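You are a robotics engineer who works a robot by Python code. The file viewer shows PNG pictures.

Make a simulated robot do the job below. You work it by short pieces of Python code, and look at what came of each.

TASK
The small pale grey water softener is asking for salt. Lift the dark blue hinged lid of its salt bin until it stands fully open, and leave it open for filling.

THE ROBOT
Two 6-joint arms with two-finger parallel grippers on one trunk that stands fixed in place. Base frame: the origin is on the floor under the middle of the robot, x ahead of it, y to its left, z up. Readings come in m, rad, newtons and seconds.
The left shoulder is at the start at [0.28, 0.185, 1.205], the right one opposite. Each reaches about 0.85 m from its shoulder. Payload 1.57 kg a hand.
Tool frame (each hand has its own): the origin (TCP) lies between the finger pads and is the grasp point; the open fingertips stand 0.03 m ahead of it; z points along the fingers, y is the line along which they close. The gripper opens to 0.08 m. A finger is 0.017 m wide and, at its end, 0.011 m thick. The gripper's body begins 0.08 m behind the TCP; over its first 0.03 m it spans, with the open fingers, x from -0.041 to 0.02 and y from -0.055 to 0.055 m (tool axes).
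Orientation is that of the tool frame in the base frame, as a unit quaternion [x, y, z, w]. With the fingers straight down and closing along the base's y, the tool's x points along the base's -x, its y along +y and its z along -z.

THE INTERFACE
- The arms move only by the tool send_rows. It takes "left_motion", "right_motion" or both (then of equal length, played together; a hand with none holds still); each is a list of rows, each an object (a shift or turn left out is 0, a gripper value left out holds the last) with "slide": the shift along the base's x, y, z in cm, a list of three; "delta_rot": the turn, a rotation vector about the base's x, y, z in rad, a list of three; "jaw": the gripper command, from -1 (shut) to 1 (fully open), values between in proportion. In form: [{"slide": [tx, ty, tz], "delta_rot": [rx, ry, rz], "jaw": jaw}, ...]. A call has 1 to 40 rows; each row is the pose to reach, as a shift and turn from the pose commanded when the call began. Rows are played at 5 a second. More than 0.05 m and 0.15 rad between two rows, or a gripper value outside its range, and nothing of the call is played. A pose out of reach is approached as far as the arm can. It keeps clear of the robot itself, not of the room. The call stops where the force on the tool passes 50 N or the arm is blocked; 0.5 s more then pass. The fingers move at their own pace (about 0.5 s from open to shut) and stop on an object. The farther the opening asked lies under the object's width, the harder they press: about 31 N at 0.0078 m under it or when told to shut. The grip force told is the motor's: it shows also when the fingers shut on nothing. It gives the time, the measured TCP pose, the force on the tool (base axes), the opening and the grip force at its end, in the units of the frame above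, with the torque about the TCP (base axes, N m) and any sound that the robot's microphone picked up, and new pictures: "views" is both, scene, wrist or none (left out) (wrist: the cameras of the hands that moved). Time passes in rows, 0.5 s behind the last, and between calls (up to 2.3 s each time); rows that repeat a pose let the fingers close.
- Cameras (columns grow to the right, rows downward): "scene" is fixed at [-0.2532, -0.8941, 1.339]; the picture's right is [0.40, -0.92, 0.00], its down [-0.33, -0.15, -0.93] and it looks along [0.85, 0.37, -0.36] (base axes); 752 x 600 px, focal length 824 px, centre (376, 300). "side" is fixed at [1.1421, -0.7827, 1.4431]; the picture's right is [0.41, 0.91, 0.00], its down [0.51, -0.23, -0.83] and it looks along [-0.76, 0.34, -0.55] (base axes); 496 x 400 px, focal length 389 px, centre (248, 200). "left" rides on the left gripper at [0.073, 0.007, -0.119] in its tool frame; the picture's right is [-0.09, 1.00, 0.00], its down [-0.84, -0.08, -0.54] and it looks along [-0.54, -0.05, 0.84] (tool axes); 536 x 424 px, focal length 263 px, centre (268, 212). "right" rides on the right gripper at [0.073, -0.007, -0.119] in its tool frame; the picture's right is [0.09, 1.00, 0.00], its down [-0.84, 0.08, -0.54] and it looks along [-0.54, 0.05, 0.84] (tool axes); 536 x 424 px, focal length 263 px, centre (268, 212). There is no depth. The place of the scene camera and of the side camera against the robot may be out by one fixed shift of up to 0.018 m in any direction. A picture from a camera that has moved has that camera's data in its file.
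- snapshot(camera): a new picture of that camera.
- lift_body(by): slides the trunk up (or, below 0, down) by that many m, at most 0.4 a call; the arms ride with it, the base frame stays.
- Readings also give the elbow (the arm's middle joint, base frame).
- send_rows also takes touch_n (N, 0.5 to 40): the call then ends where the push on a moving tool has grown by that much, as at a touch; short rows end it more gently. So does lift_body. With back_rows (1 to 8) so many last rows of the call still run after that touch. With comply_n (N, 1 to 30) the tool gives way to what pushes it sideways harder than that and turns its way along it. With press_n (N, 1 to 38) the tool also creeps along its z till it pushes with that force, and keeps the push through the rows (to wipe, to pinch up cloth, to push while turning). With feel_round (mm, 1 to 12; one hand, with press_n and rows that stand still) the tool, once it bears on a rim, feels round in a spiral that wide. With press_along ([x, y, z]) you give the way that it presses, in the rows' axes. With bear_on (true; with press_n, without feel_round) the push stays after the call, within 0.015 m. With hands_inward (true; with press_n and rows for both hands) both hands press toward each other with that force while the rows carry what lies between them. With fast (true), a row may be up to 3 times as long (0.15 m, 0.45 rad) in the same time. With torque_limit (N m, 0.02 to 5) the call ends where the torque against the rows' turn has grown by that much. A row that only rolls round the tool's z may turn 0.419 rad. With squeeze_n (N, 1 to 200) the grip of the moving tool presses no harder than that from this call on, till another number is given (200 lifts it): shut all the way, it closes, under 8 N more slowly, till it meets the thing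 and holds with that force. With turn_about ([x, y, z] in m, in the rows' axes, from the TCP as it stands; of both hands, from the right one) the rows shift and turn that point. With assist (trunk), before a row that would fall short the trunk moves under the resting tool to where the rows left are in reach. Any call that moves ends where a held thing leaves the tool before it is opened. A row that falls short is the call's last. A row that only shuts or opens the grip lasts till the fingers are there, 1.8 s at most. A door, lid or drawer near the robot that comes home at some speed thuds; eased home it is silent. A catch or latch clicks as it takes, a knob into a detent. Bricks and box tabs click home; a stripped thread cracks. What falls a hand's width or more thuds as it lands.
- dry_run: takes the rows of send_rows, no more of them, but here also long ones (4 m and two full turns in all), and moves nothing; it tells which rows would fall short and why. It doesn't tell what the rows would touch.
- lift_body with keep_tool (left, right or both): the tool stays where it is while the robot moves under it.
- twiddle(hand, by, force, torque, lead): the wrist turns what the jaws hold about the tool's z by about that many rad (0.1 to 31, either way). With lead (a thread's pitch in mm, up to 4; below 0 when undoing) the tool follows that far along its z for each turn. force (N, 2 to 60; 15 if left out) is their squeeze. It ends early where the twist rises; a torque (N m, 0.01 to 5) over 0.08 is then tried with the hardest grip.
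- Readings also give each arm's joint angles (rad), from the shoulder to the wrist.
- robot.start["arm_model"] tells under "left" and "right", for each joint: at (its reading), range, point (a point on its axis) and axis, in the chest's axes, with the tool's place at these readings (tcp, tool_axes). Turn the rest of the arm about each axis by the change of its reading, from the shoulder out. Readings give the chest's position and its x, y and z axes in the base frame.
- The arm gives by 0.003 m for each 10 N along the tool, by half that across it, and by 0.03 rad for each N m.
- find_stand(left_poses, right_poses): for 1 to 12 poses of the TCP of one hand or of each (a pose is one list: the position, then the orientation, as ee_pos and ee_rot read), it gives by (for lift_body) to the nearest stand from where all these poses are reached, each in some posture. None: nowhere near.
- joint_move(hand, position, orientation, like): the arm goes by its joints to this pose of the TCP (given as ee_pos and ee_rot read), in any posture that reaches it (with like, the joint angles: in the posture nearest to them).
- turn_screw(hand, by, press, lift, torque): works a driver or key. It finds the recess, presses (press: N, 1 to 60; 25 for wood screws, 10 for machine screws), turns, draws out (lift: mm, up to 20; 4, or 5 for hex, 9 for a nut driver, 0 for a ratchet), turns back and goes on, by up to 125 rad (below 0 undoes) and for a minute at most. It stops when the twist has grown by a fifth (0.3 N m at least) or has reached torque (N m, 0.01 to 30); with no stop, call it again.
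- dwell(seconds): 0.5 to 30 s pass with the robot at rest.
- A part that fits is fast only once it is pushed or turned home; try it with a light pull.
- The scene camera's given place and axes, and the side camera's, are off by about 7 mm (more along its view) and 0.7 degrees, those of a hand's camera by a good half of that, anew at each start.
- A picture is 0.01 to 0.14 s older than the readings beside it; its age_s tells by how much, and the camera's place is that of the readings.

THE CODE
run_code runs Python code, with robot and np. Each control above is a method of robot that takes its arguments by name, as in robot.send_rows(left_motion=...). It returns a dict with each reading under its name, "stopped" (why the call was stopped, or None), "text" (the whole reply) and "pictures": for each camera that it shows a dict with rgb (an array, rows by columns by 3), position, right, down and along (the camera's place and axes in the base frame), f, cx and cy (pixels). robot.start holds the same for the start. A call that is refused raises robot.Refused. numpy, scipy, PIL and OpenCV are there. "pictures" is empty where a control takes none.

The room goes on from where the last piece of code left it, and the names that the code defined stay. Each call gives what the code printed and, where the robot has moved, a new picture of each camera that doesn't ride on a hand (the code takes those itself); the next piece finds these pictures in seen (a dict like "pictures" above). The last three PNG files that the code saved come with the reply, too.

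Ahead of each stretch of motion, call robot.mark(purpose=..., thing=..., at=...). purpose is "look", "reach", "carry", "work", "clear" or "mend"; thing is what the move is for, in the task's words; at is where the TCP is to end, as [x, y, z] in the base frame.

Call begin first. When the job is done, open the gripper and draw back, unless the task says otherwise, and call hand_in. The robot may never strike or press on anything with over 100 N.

Request:
begin()

```text
The code runs in /workdir/runs/start0.
time_s: 0.0
left_ee_pos: [0.6003, -0.1035, 1.2351]
left_ee_rot: [0.0, 1.0, 0.0, 0.001]
left_wrist_force: [-0.1, -0.5, -0.4]
left_torque: [0.02, -0.01, -0.01]
left_gripper_width: 0.0801
left_gripper_force: 0.2
left_joint angles: [-0.733, 0.332, 0.0, 1.513, 0.0, 1.297, 0.735]
left_elbow: [0.3844, 0.0914, 1.5007]
right_ee_pos: [0.2877, -0.5661, 1.1704]
right_ee_rot: [0.0, 1.0, 0.0, -0.001]
right_wrist_force: [0.3, -0.6, 0.8]
right_torque: [0.03, -0.01, -0.01]
right_gripper_width: 0.0801
right_gripper_force: 0.1
right_joint angles: [1.55, 0.239, 0.0, 1.871, -0.002, 1.03, -1.548]
right_elbow: [0.2825, -0.2971, 1.5143]
trunk travel left (down, up): [-0.8, 0.19]
chest position: [0.2797, 0.0007, 1.2046]
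chest axes: [[1.0, -0.0002, -0.0001], [0.0002, 1.0, 0.0001], [0.0001, -0.0001, 1.0]]
at 0 s; pictures: scene, side
```

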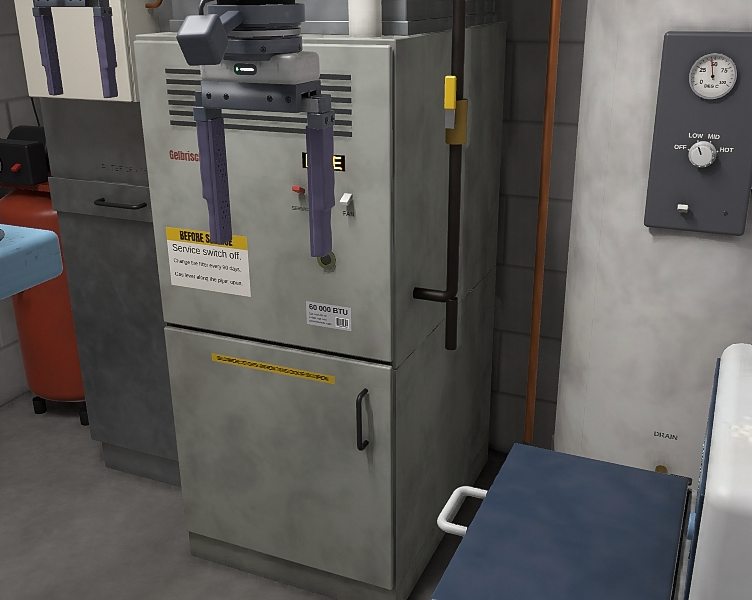

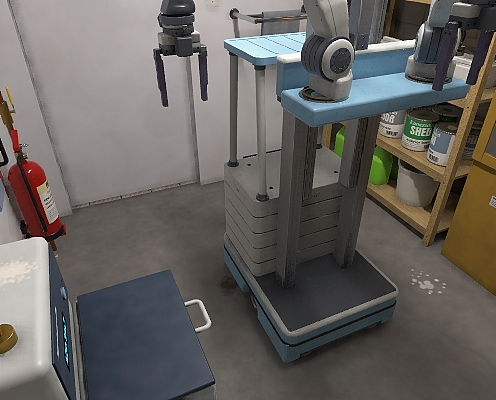

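```python
from PIL import Image
print(robot.start.keys())
for k,v in robot.start.items():
    if k not in('pictures','text'): print(k,v)
P={}
for c in ['scene','side','right','left']:
    r=robot.snapshot(camera=c)
    p=r['pictures'][c]; P[c]=p
    print(c,{k:v for k,v in p.items() if k!='rgb'})
Image.fromarray(P['right']['rgb']).resize((1072,848),Image.LANCZOS).save('right0.png')
Image.fromarray(P['scene']['rgb']).crop((400,320,752,600)).resize((1408,1120),Image.LANCZOS).save('scene0.png')
Image.fromarray(P['side']['rgb']).crop((0,220,260,400)).resize((1300,900),Image.LANCZOS).save('side0.png')
```

```text
dict_keys(['stopped', 'text', 'time_s', 'left_ee_pos', 'left_ee_rot', 'left_wrist_force', 'left_torque', 'left_gripper_width', 'left_gripper_force', 'left_joint angles', 'left_elbow', 'right_ee_pos', 'right_ee_rot', 'right_wrist_force', 'right_torque', 'right_gripper_width', 'right_gripper_force', 'right_joint angles', 'right_elbow', 'trunk travel left (down, up)', 'chest position', 'chest axes', 'pictures', 'arm_model'])
stopped None
time_s 0.0
left_ee_pos [0.6003, -0.1035, 1.2351]
left_ee_rot [0.0, 1.0, 0.0, 0.001]
left_wrist_force [-0.1, -0.5, -0.4]
left_torque [0.02, -0.01, -0.01]
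left_gripper_width 0.0801
left_gripper_force 0.2
left_joint angles [-0.733, 0.332, 0.0, 1.513, 0.0, 1.297, 0.735]
left_elbow [0.3844, 0.0914, 1.5007]
right_ee_pos [0.2877, -0.5661, 1.1704]
right_ee_rot [0.0, 1.0, 0.0, -0.001]
right_wrist_force [0.3, -0.6, 0.8]
right_torque [0.03, -0.01, -0.01]
right_gripper_width 0.0801
right_gripper_force 0.1
right_joint angles [1.55, 0.239, 0.0, 1.871, -0.002, 1.03, -1.548]
right_elbow [0.2825, -0.2971, 1.5143]
trunk travel left (down, up) [-0.8, 0.19]
chest position [0.2797, 0.0007, 1.2046]
chest axes [[1.0, -0.0002, -0.0001], [0.0002, 1.0, 0.0001], [0.0001, -0.0001, 1.0]]
arm_model {'left': {'at': [-0.73356, 0.33074, 0.0, 1.5125, -0.00052, 1.29678, 0.73426], 'range': [[-1.95477, 1.95477], [-0.31416, 2.70526], [0.0, 0.0], [0.03491, 2.56563], [-2.86234, 2.86234], [-2.00713, 2.00713], [-3.00197, 3.00197]], 'point': [[-0.0001, 0.1851, -0.0999], [-0.0001, 0.1851, 0.0001], [0.0237, 0.1637, 0.0933], [0.1041, 0.0912, 0.2994], [0.1779, 0.0247, 0.3085], [0.3197, -0.1031, 0.2551], [0.3198, -0.1031, 0.1851]], 'axis': [[-0.0001, 0.0001, 1.0], [0.6695, 0.7428, 0.0], [0.0, 0.0, 0.0], [0.6695, 0.7428, 0.0], [-0.7154, 0.6448, 0.2691], [0.6696, 0.7427, 0.0006], [-0.0015, 0.0006, 1.0]], 'slides': [False, False, False, False, False, False, False], 'tcp': [0.32, -0.1032, 0.0301], 'tool_axes': [[-1.0, -0.0007, -0.0015], [-0.0007, 1.0, -0.0006], [0.0015, -0.0006, -1.0]]}, 'right': {'at': [1.54915, 0.23981, 0.0, 1.87134, -0.0014, 1.03027, -1.54846], 'range': [[-1.95477, 1.95477], [-0.31416, 2.70526], [0.0, 0.0], [0.03491, 2.56563], [-2.86234, 2.86234], [-2.00713, 2.00713], [-3.00197, 3.00197]], 'point': [[-0.0001, -0.1849, -0.0999], [-0.0001, -0.1849, 0.0001], [0.0004, -0.2083, 0.0959], [0.0023, -0.2973, 0.3109], [0.0044, -0.3956, 0.2934], [0.0081, -0.5654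, 0.1915], [0.008, -0.5655, 0.1215]], 'axis': [[0.0001, -0.0001, -1.0], [0.9998, 0.0216, 0.0001], [0.0, 0.0, 0.0], [0.9998, 0.0216, 0.0001], [0.0185, -0.8574, -0.5143], [0.9998, 0.0223, -0.0012], [-0.0012, -0.0003, -1.0]], 'slides': [False, False, False, False, False, False, False], 'tcp': [0.0078, -0.5655, -0.0335], 'tool_axes': [[-1.0, 0.0001, 0.0012], [0.0001, 1.0, -0.0003], [-0.0012, -0.0003, -1.0]]}}
scene {'position': array([-0.2532, -0.8941,  1.339 ]), 'right': array([ 0.4011, -0.916 ,  0.    ]), 'down': array([-0.3327, -0.1457, -0.9317]), 'along': array([ 0.8535,  0.3737, -0.3632]), 'f': 824.2, 'cx': 376.0, 'cy': 300.0, 'age_s': 0.109}
side {'position': array([ 1.1421, -0.7827,  1.4431]), 'right': array([0.4068, 0.9135, 0.    ]), 'down': array([ 0.5058, -0.2252, -0.8327]), 'along': array([-0.7607,  0.3388, -0.5537]), 'f': 388.8, 'cx': 248.0, 'cy': 200.0, 'age_s': 0.102}
right {'position': array([ 0.2139, -0.573 ,  1.2906]), 'right': array([-9.120e-02,  9.959e-01, -4.000e-04]), 'down': array([0.8374, 0.077 , 0.5411]), 'along': array([ 0.5389,  0.0491, -0.8409]), 'f': 262.9, 'cx': 268.0, 'cy': 212.0, 'age_s': 0.119}
left {'position': array([ 0.5265, -0.0967,  1.3545]), 'right': array([ 0.0905,  0.9959, -0.0014]), 'down': array([ 0.8363, -0.0753,  0.5431]), 'along': array([ 0.5408, -0.0503, -0.8397]), 'f': 262.9, 'cx': 268.0, 'cy': 212.0, 'age_s': 0.107}
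at 0 s; pictures: right0.png, scene0.png, side0.png
```

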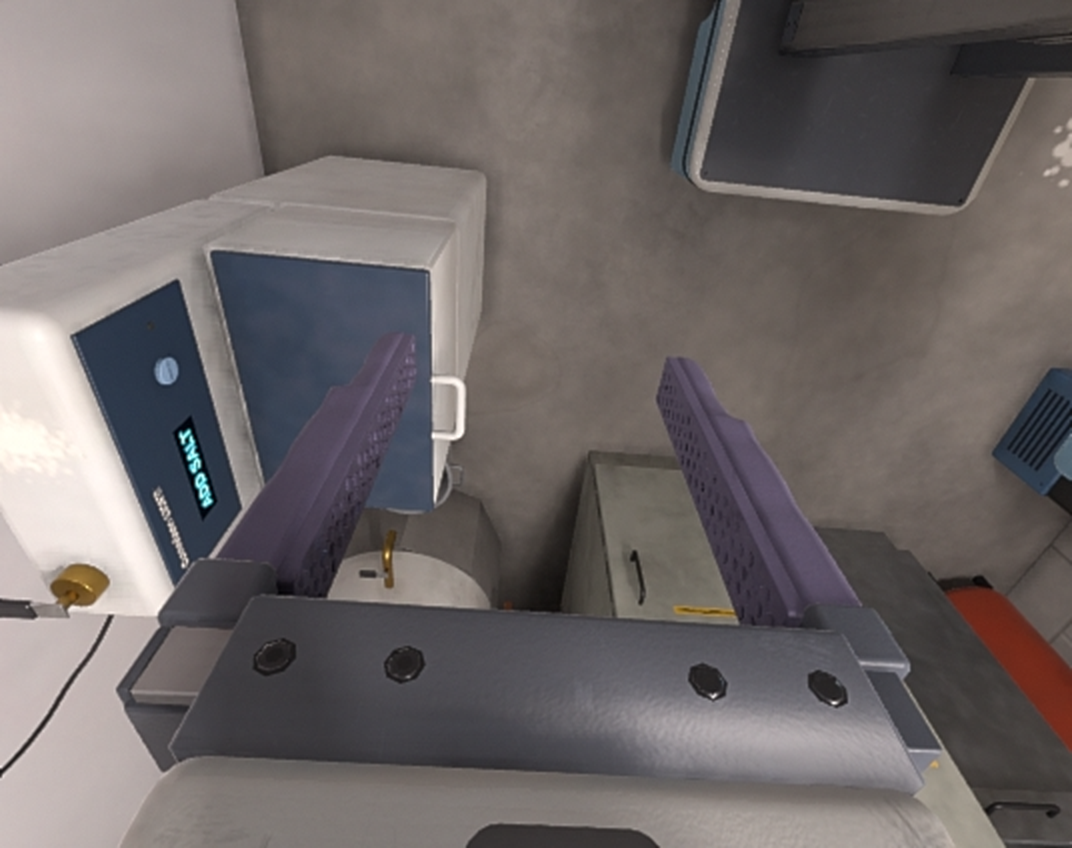

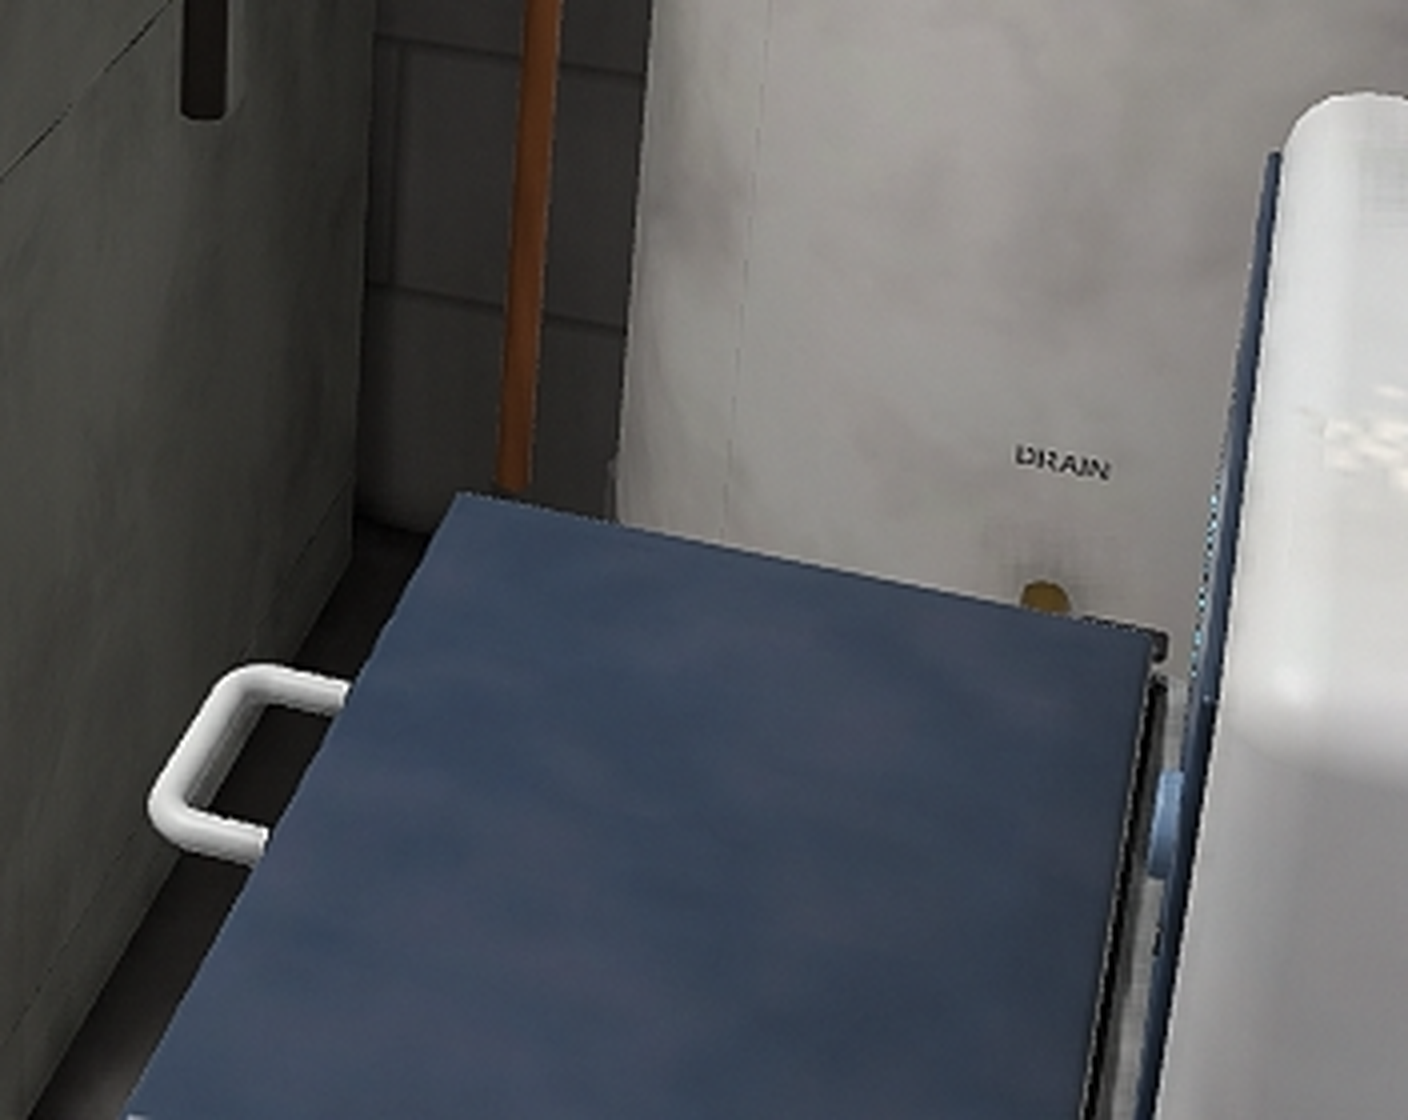

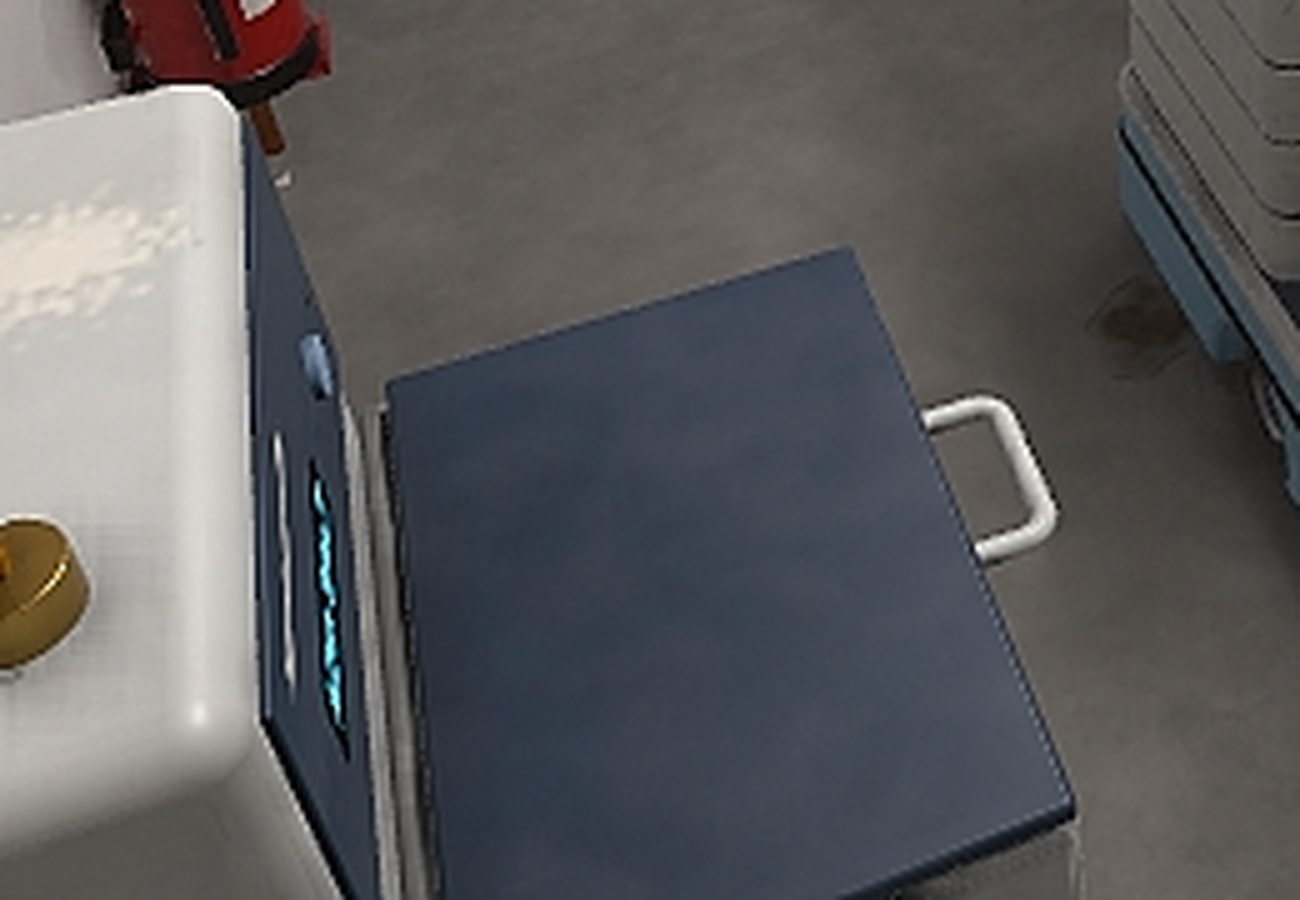

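```python
def ray(p,u,v):
    d=p['along']+p['right']*(u-p['cx'])/p['f']+p['down']*(v-p['cy'])/p['f']
    return np.array(p['position']),d/np.linalg.norm(d)
def tri(obs):
    A=np.zeros((3,3));b=np.zeros(3)
    for p,u,v in obs:
        o,d=ray(p,u,v);M=np.eye(3)-np.outer(d,d);A+=M;b+=M@o
    X=np.linalg.solve(A,b)
    return X,[round(float(np.linalg.norm(np.cross(X-ray(*ob)[0],ray(*ob)[1]))),4) for ob in obs]
def proj(p,X):
    d=np.array(X)-p['position'];z=d@p['along']
    return np.array([p['cx']+p['f']*(d@p['right'])/z,p['cy']+p['f']*(d@p['down'])/z])
def onz(p,u,v,z):
    o,d=ray(p,u,v);return o+d*(z-o[2])/d[2]
S,D,Rr=P['scene'],P['side'],P['right']
pts={'A':[(S,432.5,597.5),(D,170,269.2),(Rr,215.2,134.5)],
'B':[(S,514.5,443),(D,214.8,380),(Rr,217.5,254)],
'C':[(D,77.2,296.8),(Rr,105.5,125.5)],
'h_root_near':[(S,466,531.5),(D,185,304),(Rr,216,190)],
'h_root_far':[(S,486.5,494),(D,195.6,330.6),(Rr,216.5,217.7)],
'h_mid':[(S,450.5,505.5),(D,204.6,312.6),(Rr,230.5,204.5)],
'panel_top_near':[(D,48.5,243),(Rr,37,167.5)],
'panel_top_far':[(S,718.5,358.5),(D,52.5,363.6)],
'button':[(S,691,526),(D,63.4,293),(Rr,83.5,185.5)],
}
for k,o in pts.items(): print(k,*tri(o))
Image.fromarray(P['left']['rgb']).resize((1072,848),Image.LANCZOS).save('left0.png')
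Image.fromarray(P['right']['rgb']).crop((0,70,268,320)).resize((1340,1250),Image.LANCZOS).save('right0.png')
```

```text
A [ 0.38935755 -0.67015689  0.74238567] [0.0064, 0.0031, 0.0054]
B [ 0.722433   -0.6691848   0.74132933] [0.0059, 0.0034, 0.0046]
C [ 0.3875429  -0.89332686  0.73772458] [0.0008, 0.0008]
h_root_near [ 0.51686899 -0.66816285  0.74035583] [0.0029, 0.0036, 0.0009]
h_root_far [ 0.59756107 -0.66838005  0.74004759] [0.0033, 0.0038, 0.0017]
h_mid [ 0.55733633 -0.63432132  0.73853965] [0.004, 0.0037, 0.0026]
panel_top_near [ 0.403504   -0.90729972  0.92034228] [0.0008, 0.0008]
panel_top_far [ 0.7096581  -0.9086416   0.92372985] [0.0022, 0.0022]
button [ 0.47635763 -0.90403481  0.84245554] [0.0043, 0.0026, 0.0026]
at 0 s; pictures: left0.png, right0.png
```

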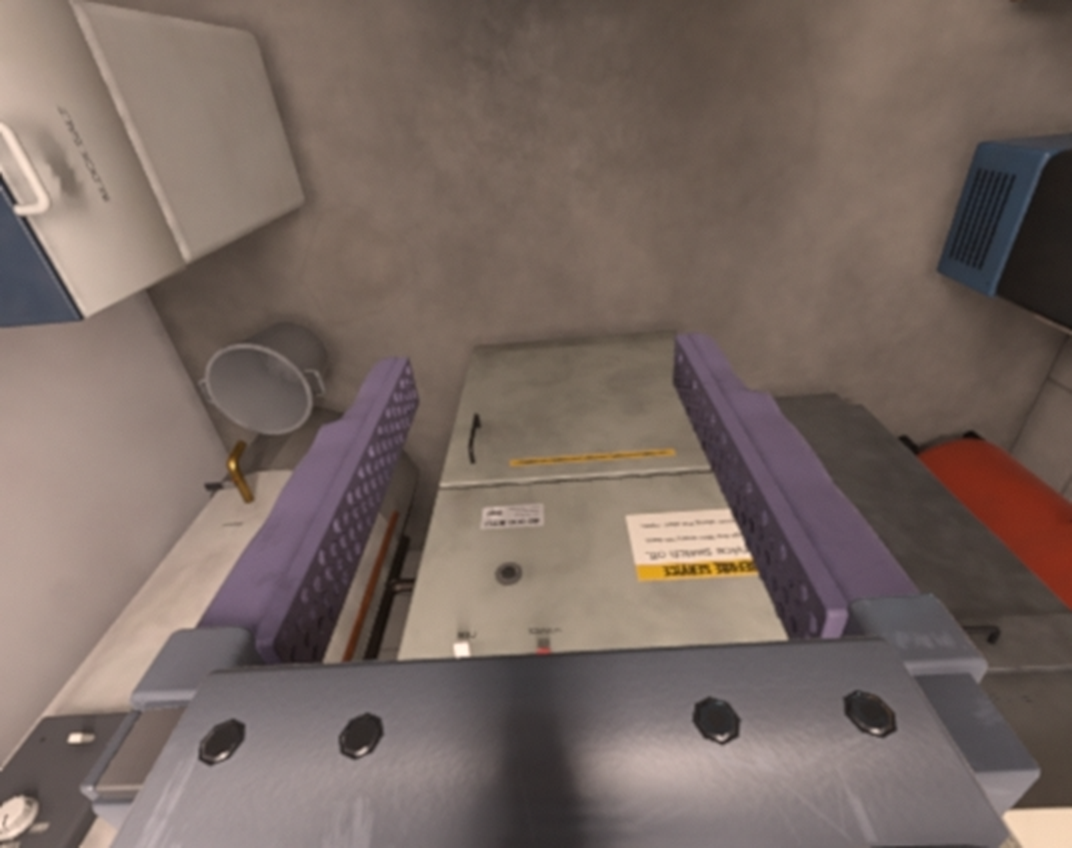

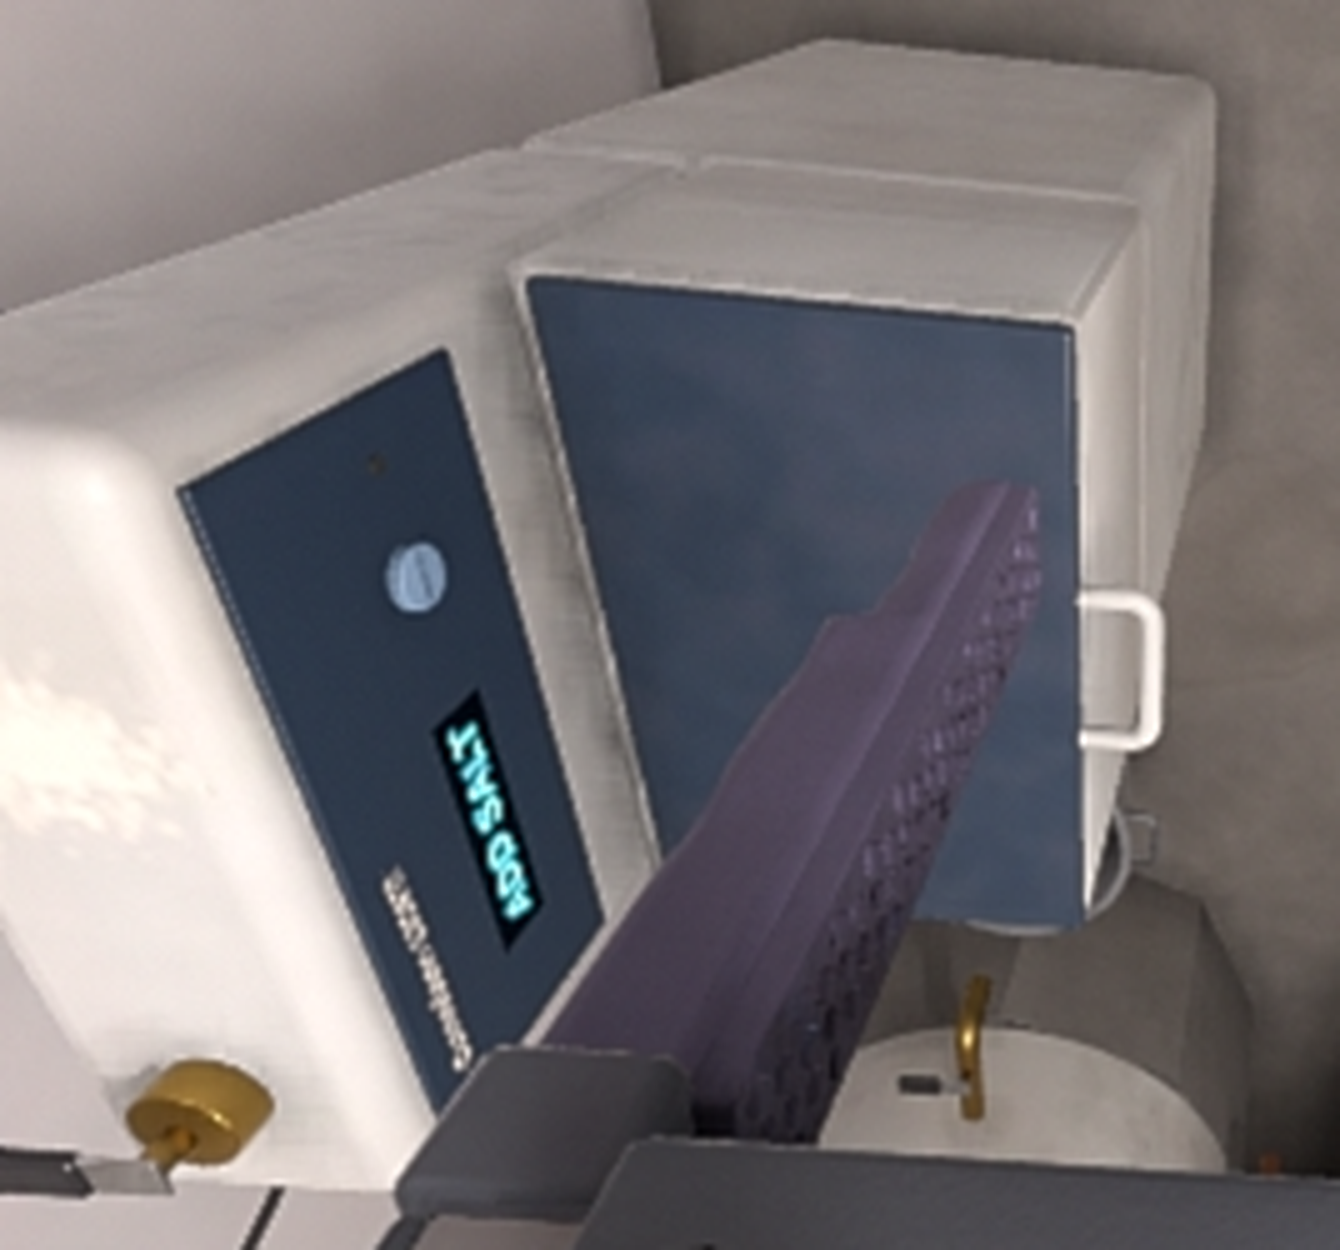

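```python
from scipy.spatial.transform import Rotation as Rot
R0=Rot.from_quat([0,1,0,0])
def Ra(a): return Rot.from_rotvec([-(np.pi/2-np.radians(a)),0,0])*R0
def zd(a): return Ra(a).as_matrix()[:,2]
cmd_p=np.array(robot.start['right_ee_pos']);cmd_R=Rot.from_quat(robot.start['right_ee_rot'])
def mkrows(poses):
    rows=[]
    for p,R,j in poses:
        r={'slide':[float(x) for x in (np.array(p)-cmd_p)*100],'delta_rot':[float(x) for x in (R*cmd_R.inv()).as_rotvec()]}
        if j is not None:r['jaw']=float(j)
        rows.append(r)
    return rows
def line(p0,R_0,p1,R_1,n,j0=None,j1=None):
    rv=(R_1*R_0.inv()).as_rotvec();out=[]
    for i in range(1,n+1):
        t=i/n;s=3*t*t-2*t**3
        out.append((p0+(p1-p0)*s,Rot.from_rotvec(rv*s)*R_0,None if j1 is None else j0+(j1-j0)*s))
    return out
B=np.array([0.557,-0.634,0.738]);H=np.array([0.557,-0.895,0.738])
def bar(th): return H+Rot.from_rotvec([np.radians(th),0,0]).apply(B-H)
for a0,a1 in[(20,30),(20,35),(20,40)]:
    pre=B-0.08*zd(a0)
    poses=line(cmd_p,cmd_R,pre,Ra(a0),16)+[(B-0.012*zd(a0),Ra(a0),None)]
    for th in np.linspace(5,100,20):
        a=a0+(a1-a0)*min(th/90,1);poses.append((bar(th)-0.012*zd(a),Ra(a),None))
    r=robot.dry_run(right_motion=mkrows(poses));print(a0,a1,r['text'])
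```

```text
20 30 every row is in reach
20 35 right hand would fall short: row 37 (row 37: the arm is stretched; short by 0.005 m and 0.0 rad; the last pose is in reach with the trunk moved by -0.05 m; with assist the robot looks for a place from which the rows are in reach)
20 40 right hand would fall short: row 37 (row 37: the arm is stretched; short by 0.015 m and 0.0 rad; no clear posture reaches the last pose from here; with assist the robot looks for a place from which the rows are in reach)
at 0 s; pictures: scene, side
```

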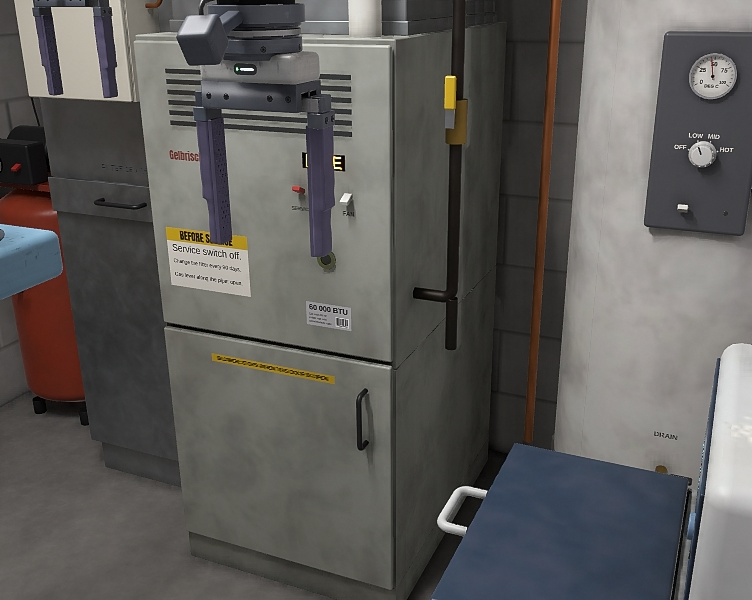

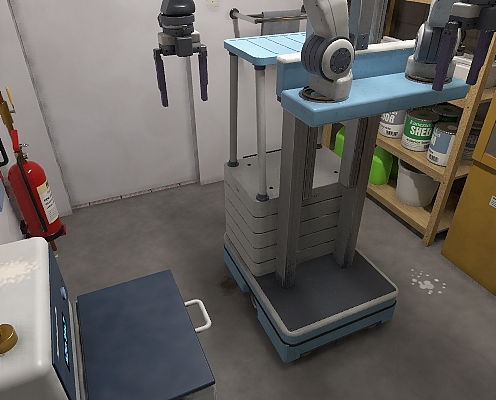

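```python
def go(poses,**kw):
    global cmd_p,cmd_R
    r=robot.send_rows(right_motion=mkrows(poses),**kw)
    if r['stopped'] is None and 'comply_n' not in kw:
        cmd_p=np.array(poses[-1][0]);cmd_R=poses[-1][1]
    else:
        cmd_p=np.array(r['right_ee_pos']);cmd_R=Rot.from_quat(r['right_ee_rot'])
    print(r['text'])
    return r
a0=20
pre=B-0.075*zd(a0)
robot.mark(purpose='reach',thing='handle of the salt bin lid',at=[float(x) for x in B-0.012*zd(a0)])
r=go(line(cmd_p,cmd_R,pre,Ra(a0),17,1,0),views='wrist')
W1=robot.snapshot(camera='right')['pictures']['right']
Image.fromarray(W1['rgb']).resize((1608,1272),Image.LANCZOS).save('w1.png')
print(proj(W1,B))
```

```text
time_s: 4.9
left_ee_pos: [0.6004, -0.1036, 1.235]
left_ee_rot: [0.0, 1.0, 0.0, 0.001]
left_wrist_force: [-0.5, 0.4, -0.6]
left_torque: [-0.01, 0.0, 0.0]
left_gripper_width: 0.0801
left_gripper_force: 0.0
left_joint angles: [-0.733, 0.332, 0.0, 1.511, 0.0, 1.297, 0.735]
left_elbow: [0.3844, 0.0914, 1.5007]
right_ee_pos: [0.5561, -0.5633, 0.7645]
right_ee_rot: [-0.002, 0.819, -0.573, 0.0]
right_wrist_force: [0.0, -0.1, -0.1]
right_torque: [0.0, 0.01, -0.03]
right_gripper_width: 0.04
right_gripper_force: 0.0
right_joint angles: [0.543, 1.676, 0.0, 1.588, -2.15, 1.286, 1.679]
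right_elbow: [0.5567, -0.3526, 1.1335]
right joints allow a turn about the tool's z of: [1.222, -4.538]
trunk travel left (down, up): [-0.8, 0.19]
chest position: [0.2797, 0.0008, 1.2046]
chest axes: [[1.0, 0.0, -0.0001], [0.0, 1.0, 0.0001], [0.0001, -0.0001, 1.0]]
[266.972621   156.86210592]
at 5 s; pictures: scene, side, w1.png
```

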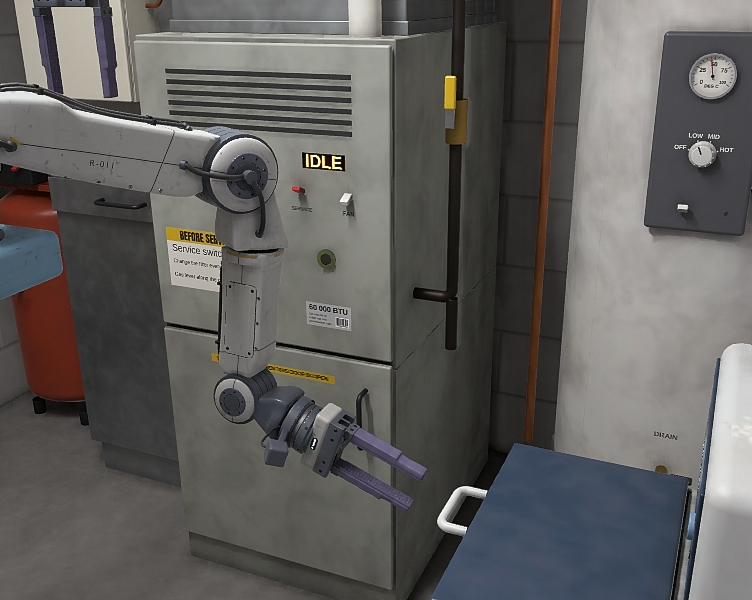

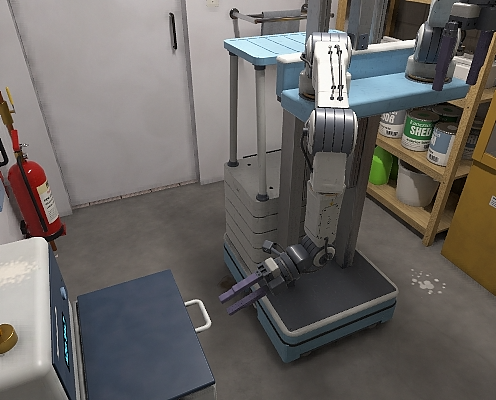

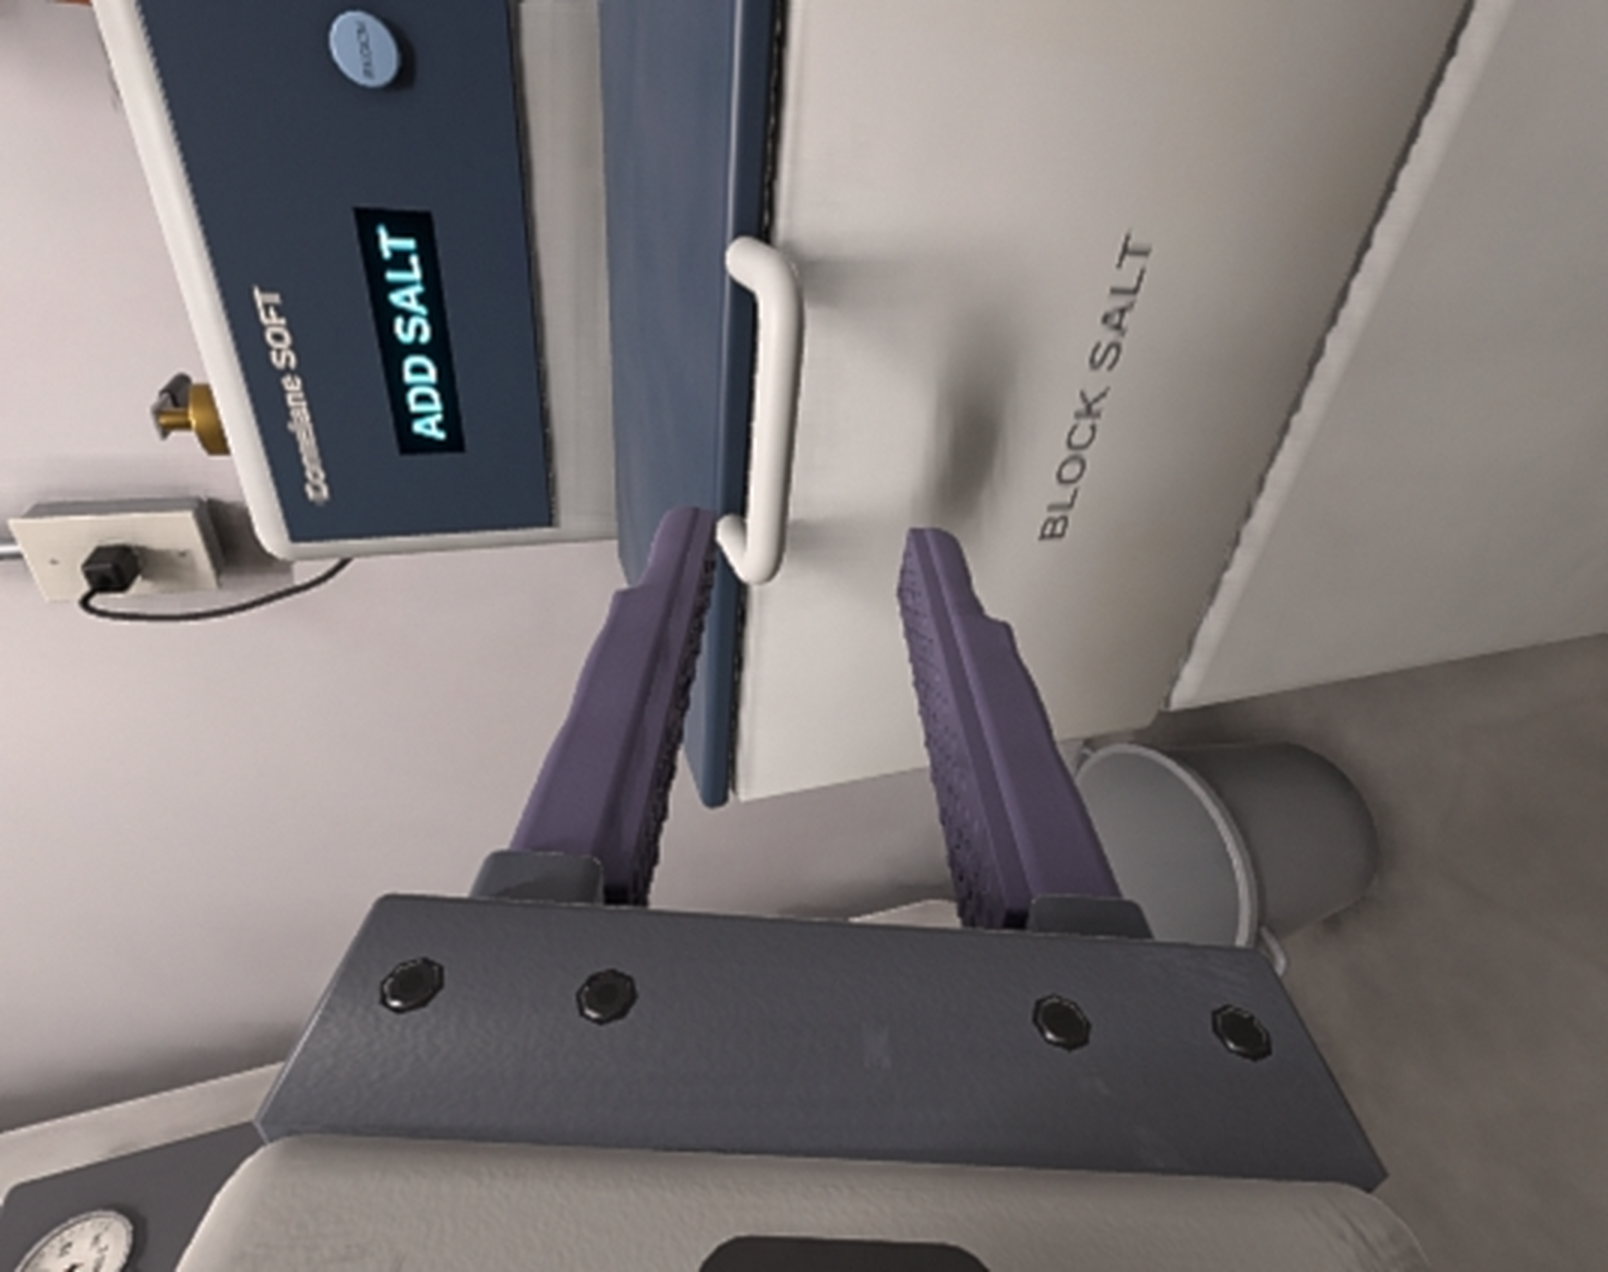

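```python
from PIL import ImageDraw
def overlay(p,box,sc,segs,name):
    im=Image.fromarray(p['rgb']).crop(box).resize(((box[2]-box[0])*sc,(box[3]-box[1])*sc),Image.LANCZOS);d=ImageDraw.Draw(im)
    for s in segs:
        q=[tuple((proj(p,X)-np.array(box[:2]))*sc) for X in s];d.line(q,fill=(255,0,0),width=1)
    im.save(name)
def fingers(r):
    p=np.array(r['right_ee_pos']);R=Rot.from_quat(r['right_ee_rot']);w=r['right_gripper_width']/2
    return [[p+R.apply([x,s*y,0.03]) for x,y in[(-.0085,w),(.0085,w),(.0085,w+.011),(-.0085,w+.011),(-.0085,w)]] for s in(1,-1)]
hs=[[.517,-.669,.739],[.517,-.634,.739],[.597,-.634,.739],[.597,-.669,.739]]
segs=fingers(r)+[hs]
overlay(seen['scene'],(370,440,530,560),8,segs,'a.png')
overlay(seen['side'],(170,260,290,350),10,segs,'b.png')
overlay(W1,(180,50,360,230),6,segs,'c.png')
for k,uv in{'h_root_near':(745/3,260/3),'h_root_far':(732/3,530/3),'B':(704/3,801/3),'button':(364/3,49/3),'panel_top_far':(290/3,541/3)}.items():
    print(k,*tri(pts[k]+[(W1,*uv)]))
    for o in pts[k]: print('   ',*tri([o,(W1,*uv)]))
```

```text
h_root_near [ 0.51523578 -0.66859028  0.74260269] [0.0032, 0.0046, 0.0002, 0.0032]
    [ 0.51334477 -0.67231003  0.74372436] [0.0005, 0.0005]
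    [ 0.5152712  -0.66575843  0.74382571] [0.0033, 0.0033]
    [ 0.51316818 -0.66790811  0.74555354] [0.0002, 0.0002]
h_root_far [ 0.5949149  -0.66926254  0.7422824 ] [0.0031, 0.0057, 0.001, 0.0046]
    [ 0.59250028 -0.67307319  0.74413416] [0.0005, 0.0005]
    [ 0.59399553 -0.66707766  0.74247884] [0.0049, 0.0049]
    [ 0.59058423 -0.66800291  0.74572237] [0.001, 0.001]
B [ 0.71846932 -0.67125978  0.74514273] [0.0044, 0.0077, 0.0056, 0.0079]
    [ 0.71418209 -0.67627333  0.74959356] [0.0011, 0.0011]
    [ 0.71967863 -0.67191326  0.74642054] [0.0077, 0.0077]
    [ 0.70496805 -0.66641136  0.75204847] [0.0015, 0.0015]
button [ 0.47528093 -0.90383864  0.84306919] [0.0045, 0.003, 0.0022, 0.0016]
    [ 0.47459188 -0.90718197  0.84529113] [0.0016, 0.0016]
    [ 0.474956   -0.90156868  0.84230348] [0.0017, 0.0017]
    [ 0.47343846 -0.90168095  0.84335776] [0.0004, 0.0004]
panel_top_far [ 0.70419452 -0.90998353  0.92277827] [0.0035, 0.0047, 0.0044]
    [ 0.70168301 -0.91172932  0.92488287] [0.0027, 0.0027]
    [ 0.70165876 -0.90865341  0.91938605] [0.0036, 0.0036]
at 5 s; pictures: a.png, b.png, c.png
```

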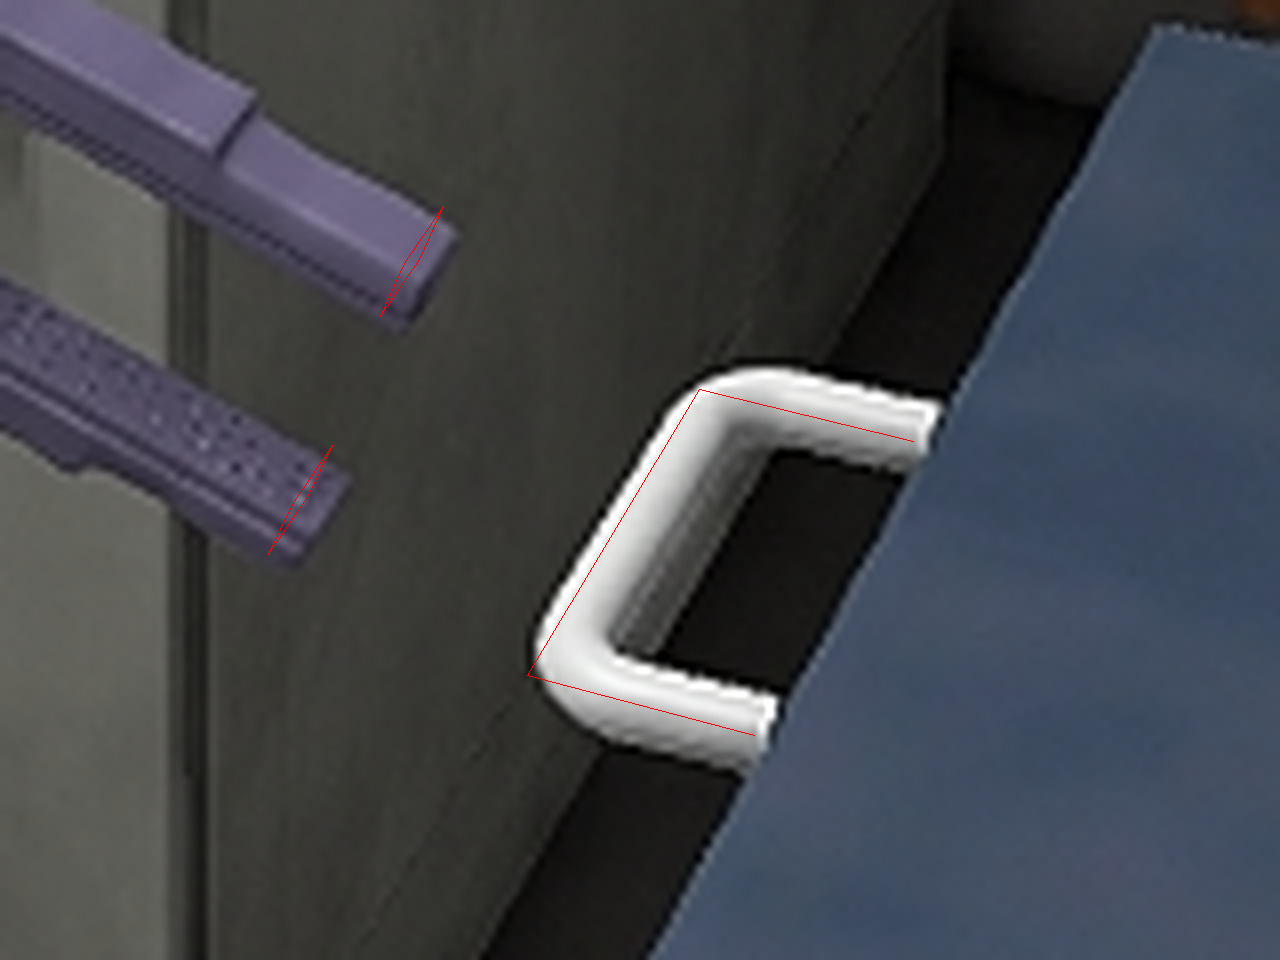

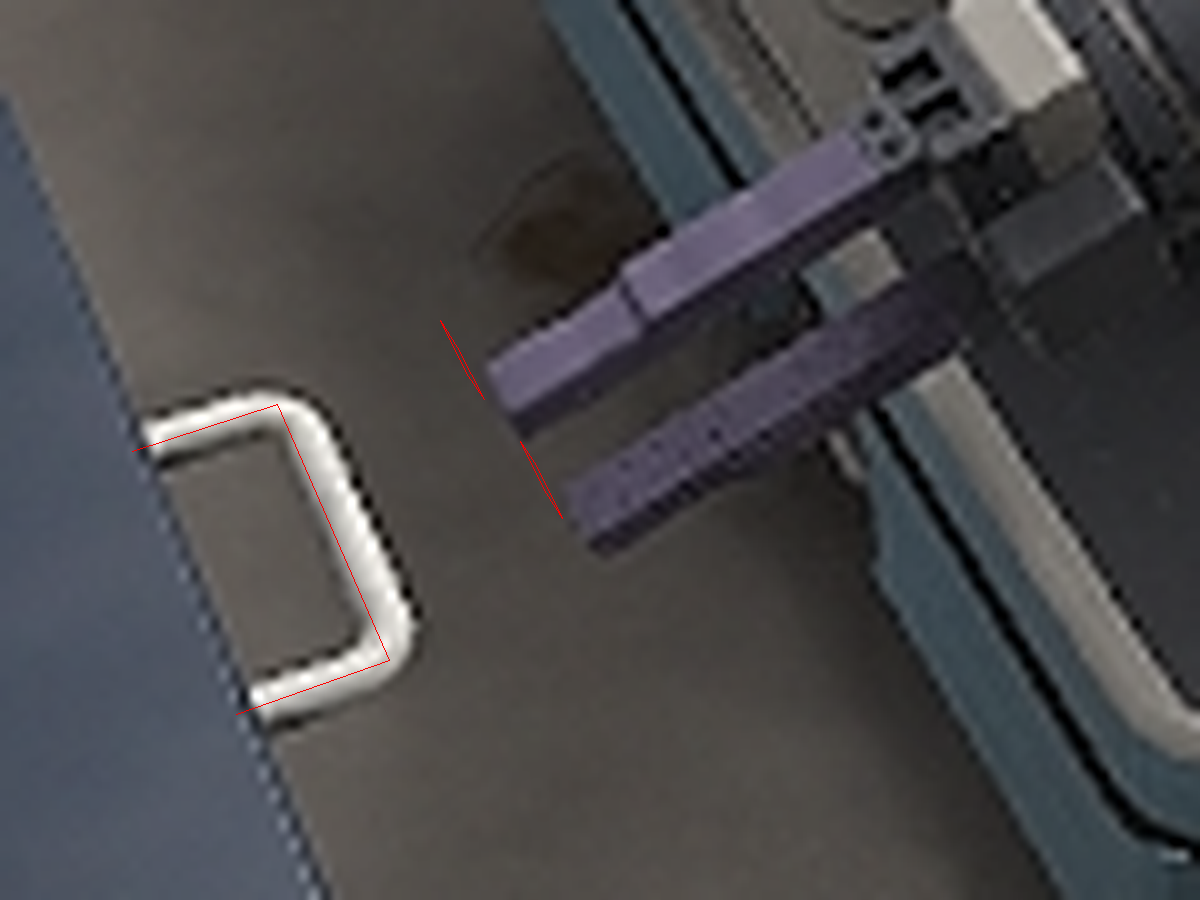

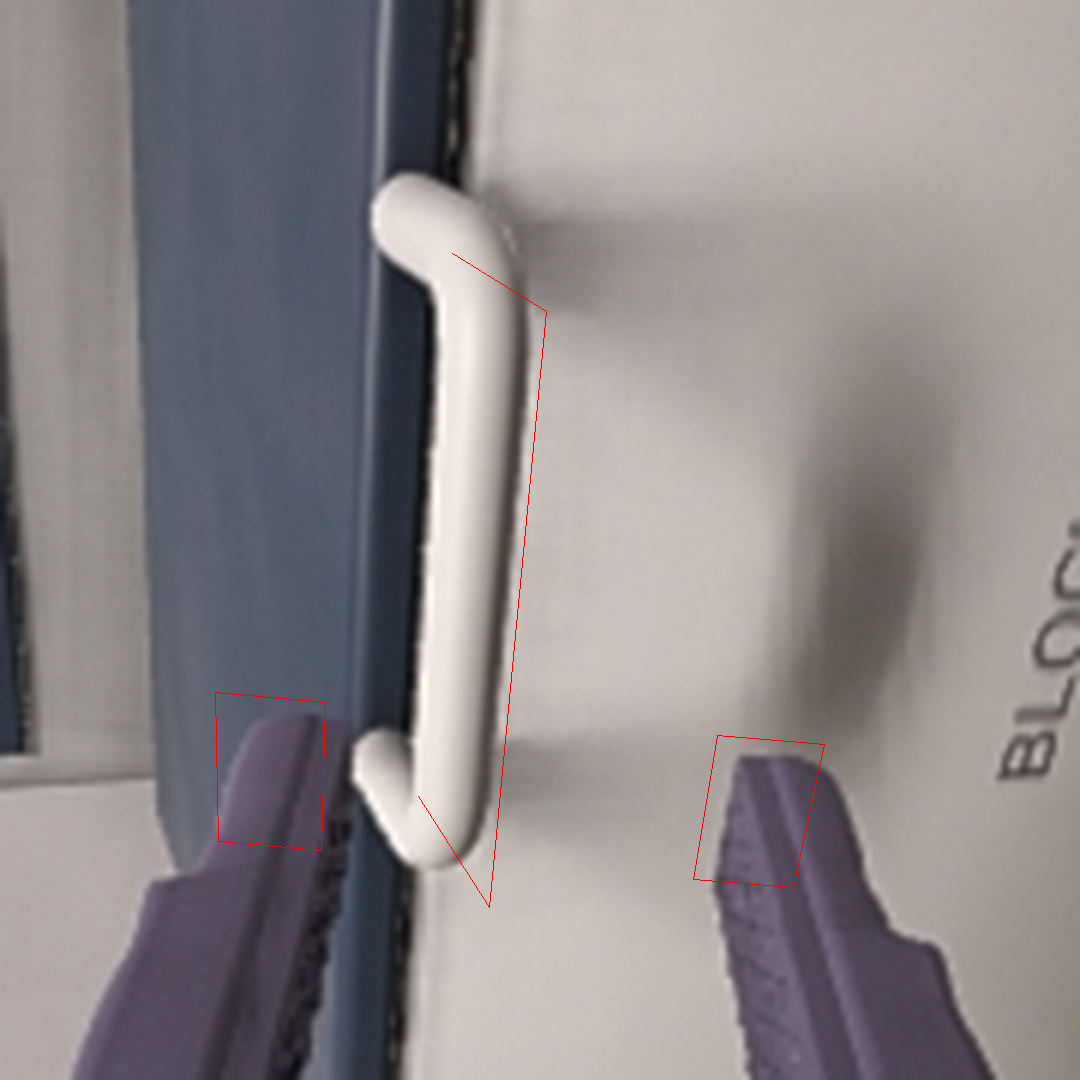

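```python
def cor(p,du,dv): q=dict(p);q['cx']=p['cx']+du;q['cy']=p['cy']+dv;return q
for wo in[(3.8,2.5),(2,1.2),(0,0)]:
    Sc,Dc,Rc,Wc=cor(S,2.6,2.3),cor(D,4,3.8),cor(Rr,*wo),cor(W1,*wo)
    m={id(S):Sc,id(D):Dc,id(Rr):Rc}
    wv={'h_root_near':(745/3,260/3),'h_root_far':(732/3,530/3),'B':(704/3,801/3),'button':(364/3,49/3),'panel_top_far':(290/3,541/3)}
    print(wo)
    for k,o in pts.items():
        ob=[(m[id(p)],u,v) for p,u,v in o]+([(Wc,*wv[k])] if k in wv else [])
        X,e=tri(ob);print('  ',k,X.round(4),e)
for z in (0.748,0.744,0.740):
    print(z,'D',onz(Sc,688.2,478,z).round(4),'hinge rod',onz(Sc,690,481,z).round(4),onz(Sc,674,595,z).round(4),'bar',onz(Sc,370+640/8,440+540/8,z).round(4),onz(Dc,205,312.5,z).round(4))
Image.fromarray(np.clip((seen['scene']['rgb']/255.)**0.6*255,0,255).astype('uint8')).crop((640,460,730,600)).resize((810,1260),Image.LANCZOS).save('a.png')
```

```text
(3.8, 2.5)
   A [ 0.381  -0.6747  0.7525] [0.004, 0.0021, 0.0044]
   B [ 0.7105 -0.6745  0.7501] [0.0051, 0.0069, 0.008, 0.0044]
   C [ 0.3805 -0.898   0.7451] [0.0014, 0.0014]
   h_root_near [ 0.5091 -0.6724  0.748 ] [0.0023, 0.0013, 0.0047, 0.003]
   h_root_far [ 0.5881 -0.6726  0.7476] [0.003, 0.0027, 0.0057, 0.001]
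   h_mid [ 0.5473 -0.6391  0.7467] [0.0034, 0.0031, 0.0052]
   panel_top_near [ 0.3973 -0.9107  0.9255] [0.0038, 0.0038]
   panel_top_far [ 0.6995 -0.9104  0.9275] [0.0042, 0.0034, 0.0045]
   button [ 0.47   -0.9056  0.8484] [0.0034, 0.0016, 0.0041, 0.0017]
(2, 1.2)
   A [ 0.3823 -0.6734  0.7522] [0.0036, 0.0017, 0.0043]
   B [ 0.7122 -0.6728  0.7496] [0.0044, 0.0046, 0.0053, 0.004]
   C [ 0.3824 -0.8963  0.7458] [0.003, 0.003]
   h_root_near [ 0.5104 -0.6709  0.7476] [0.0011, 0.0018, 0.0015, 0.0026]
   h_root_far [ 0.5895 -0.6711  0.7471] [0.0019, 0.0006, 0.0022, 0.0008]
   h_mid [ 0.5489 -0.6376  0.7468] [0.002, 0.0011, 0.0024]
   panel_top_near [ 0.3991 -0.9097  0.9259] [0.0048, 0.0048]
   panel_top_far [ 0.7008 -0.9103  0.9267] [0.0043, 0.002, 0.0039]
   button [ 0.4715 -0.905   0.8475] [0.003, 0.0028, 0.0035, 0.0021]
(0, 0)
   A [ 0.3836 -0.672   0.7518] [0.0037, 0.0029, 0.0058]
   B [ 0.7136 -0.6709  0.749 ] [0.0043, 0.0027, 0.0052, 0.0041]
   C [ 0.3842 -0.8946  0.7463] [0.0048, 0.0048]
   h_root_near [ 0.5115 -0.6692  0.7471] [0.0004, 0.0036, 0.0018, 0.0025]
   h_root_far [ 0.5907 -0.6693  0.7466] [0.0016, 0.0016, 0.0017, 0.0017]
   h_mid [ 0.5503 -0.6358  0.7468] [0.0016, 0.0013, 0.0025]
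   panel_top_near [ 0.4007 -0.9086  0.9263] [0.0059, 0.0059]
   panel_top_far [ 0.7021 -0.9102  0.9258] [0.0046, 0.001, 0.0042]
   button [ 0.473  -0.9043  0.8466] [0.003, 0.0045, 0.0041, 0.0029]
0.748 D [ 0.7285 -0.8956  0.748 ] hinge rod [ 0.7223 -0.8983  0.748 ] [ 0.4953 -0.8995  0.748 ] bar [ 0.5466 -0.6378  0.748 ] [ 0.5513 -0.6365  0.748 ]
0.744 D [ 0.7352 -0.8956  0.744 ] hinge rod [ 0.7289 -0.8983  0.744 ] [ 0.5004 -0.8995  0.744 ] bar [ 0.552  -0.6361  0.744 ] [ 0.5479 -0.6357  0.744 ]
0.74 D [ 0.7418 -0.8956  0.74  ] hinge rod [ 0.7355 -0.8983  0.74  ] [ 0.5055 -0.8996  0.74  ] bar [ 0.5574 -0.6344  0.74  ] [ 0.5445 -0.6348  0.74  ]
at 5 s; pictures: a.png
```

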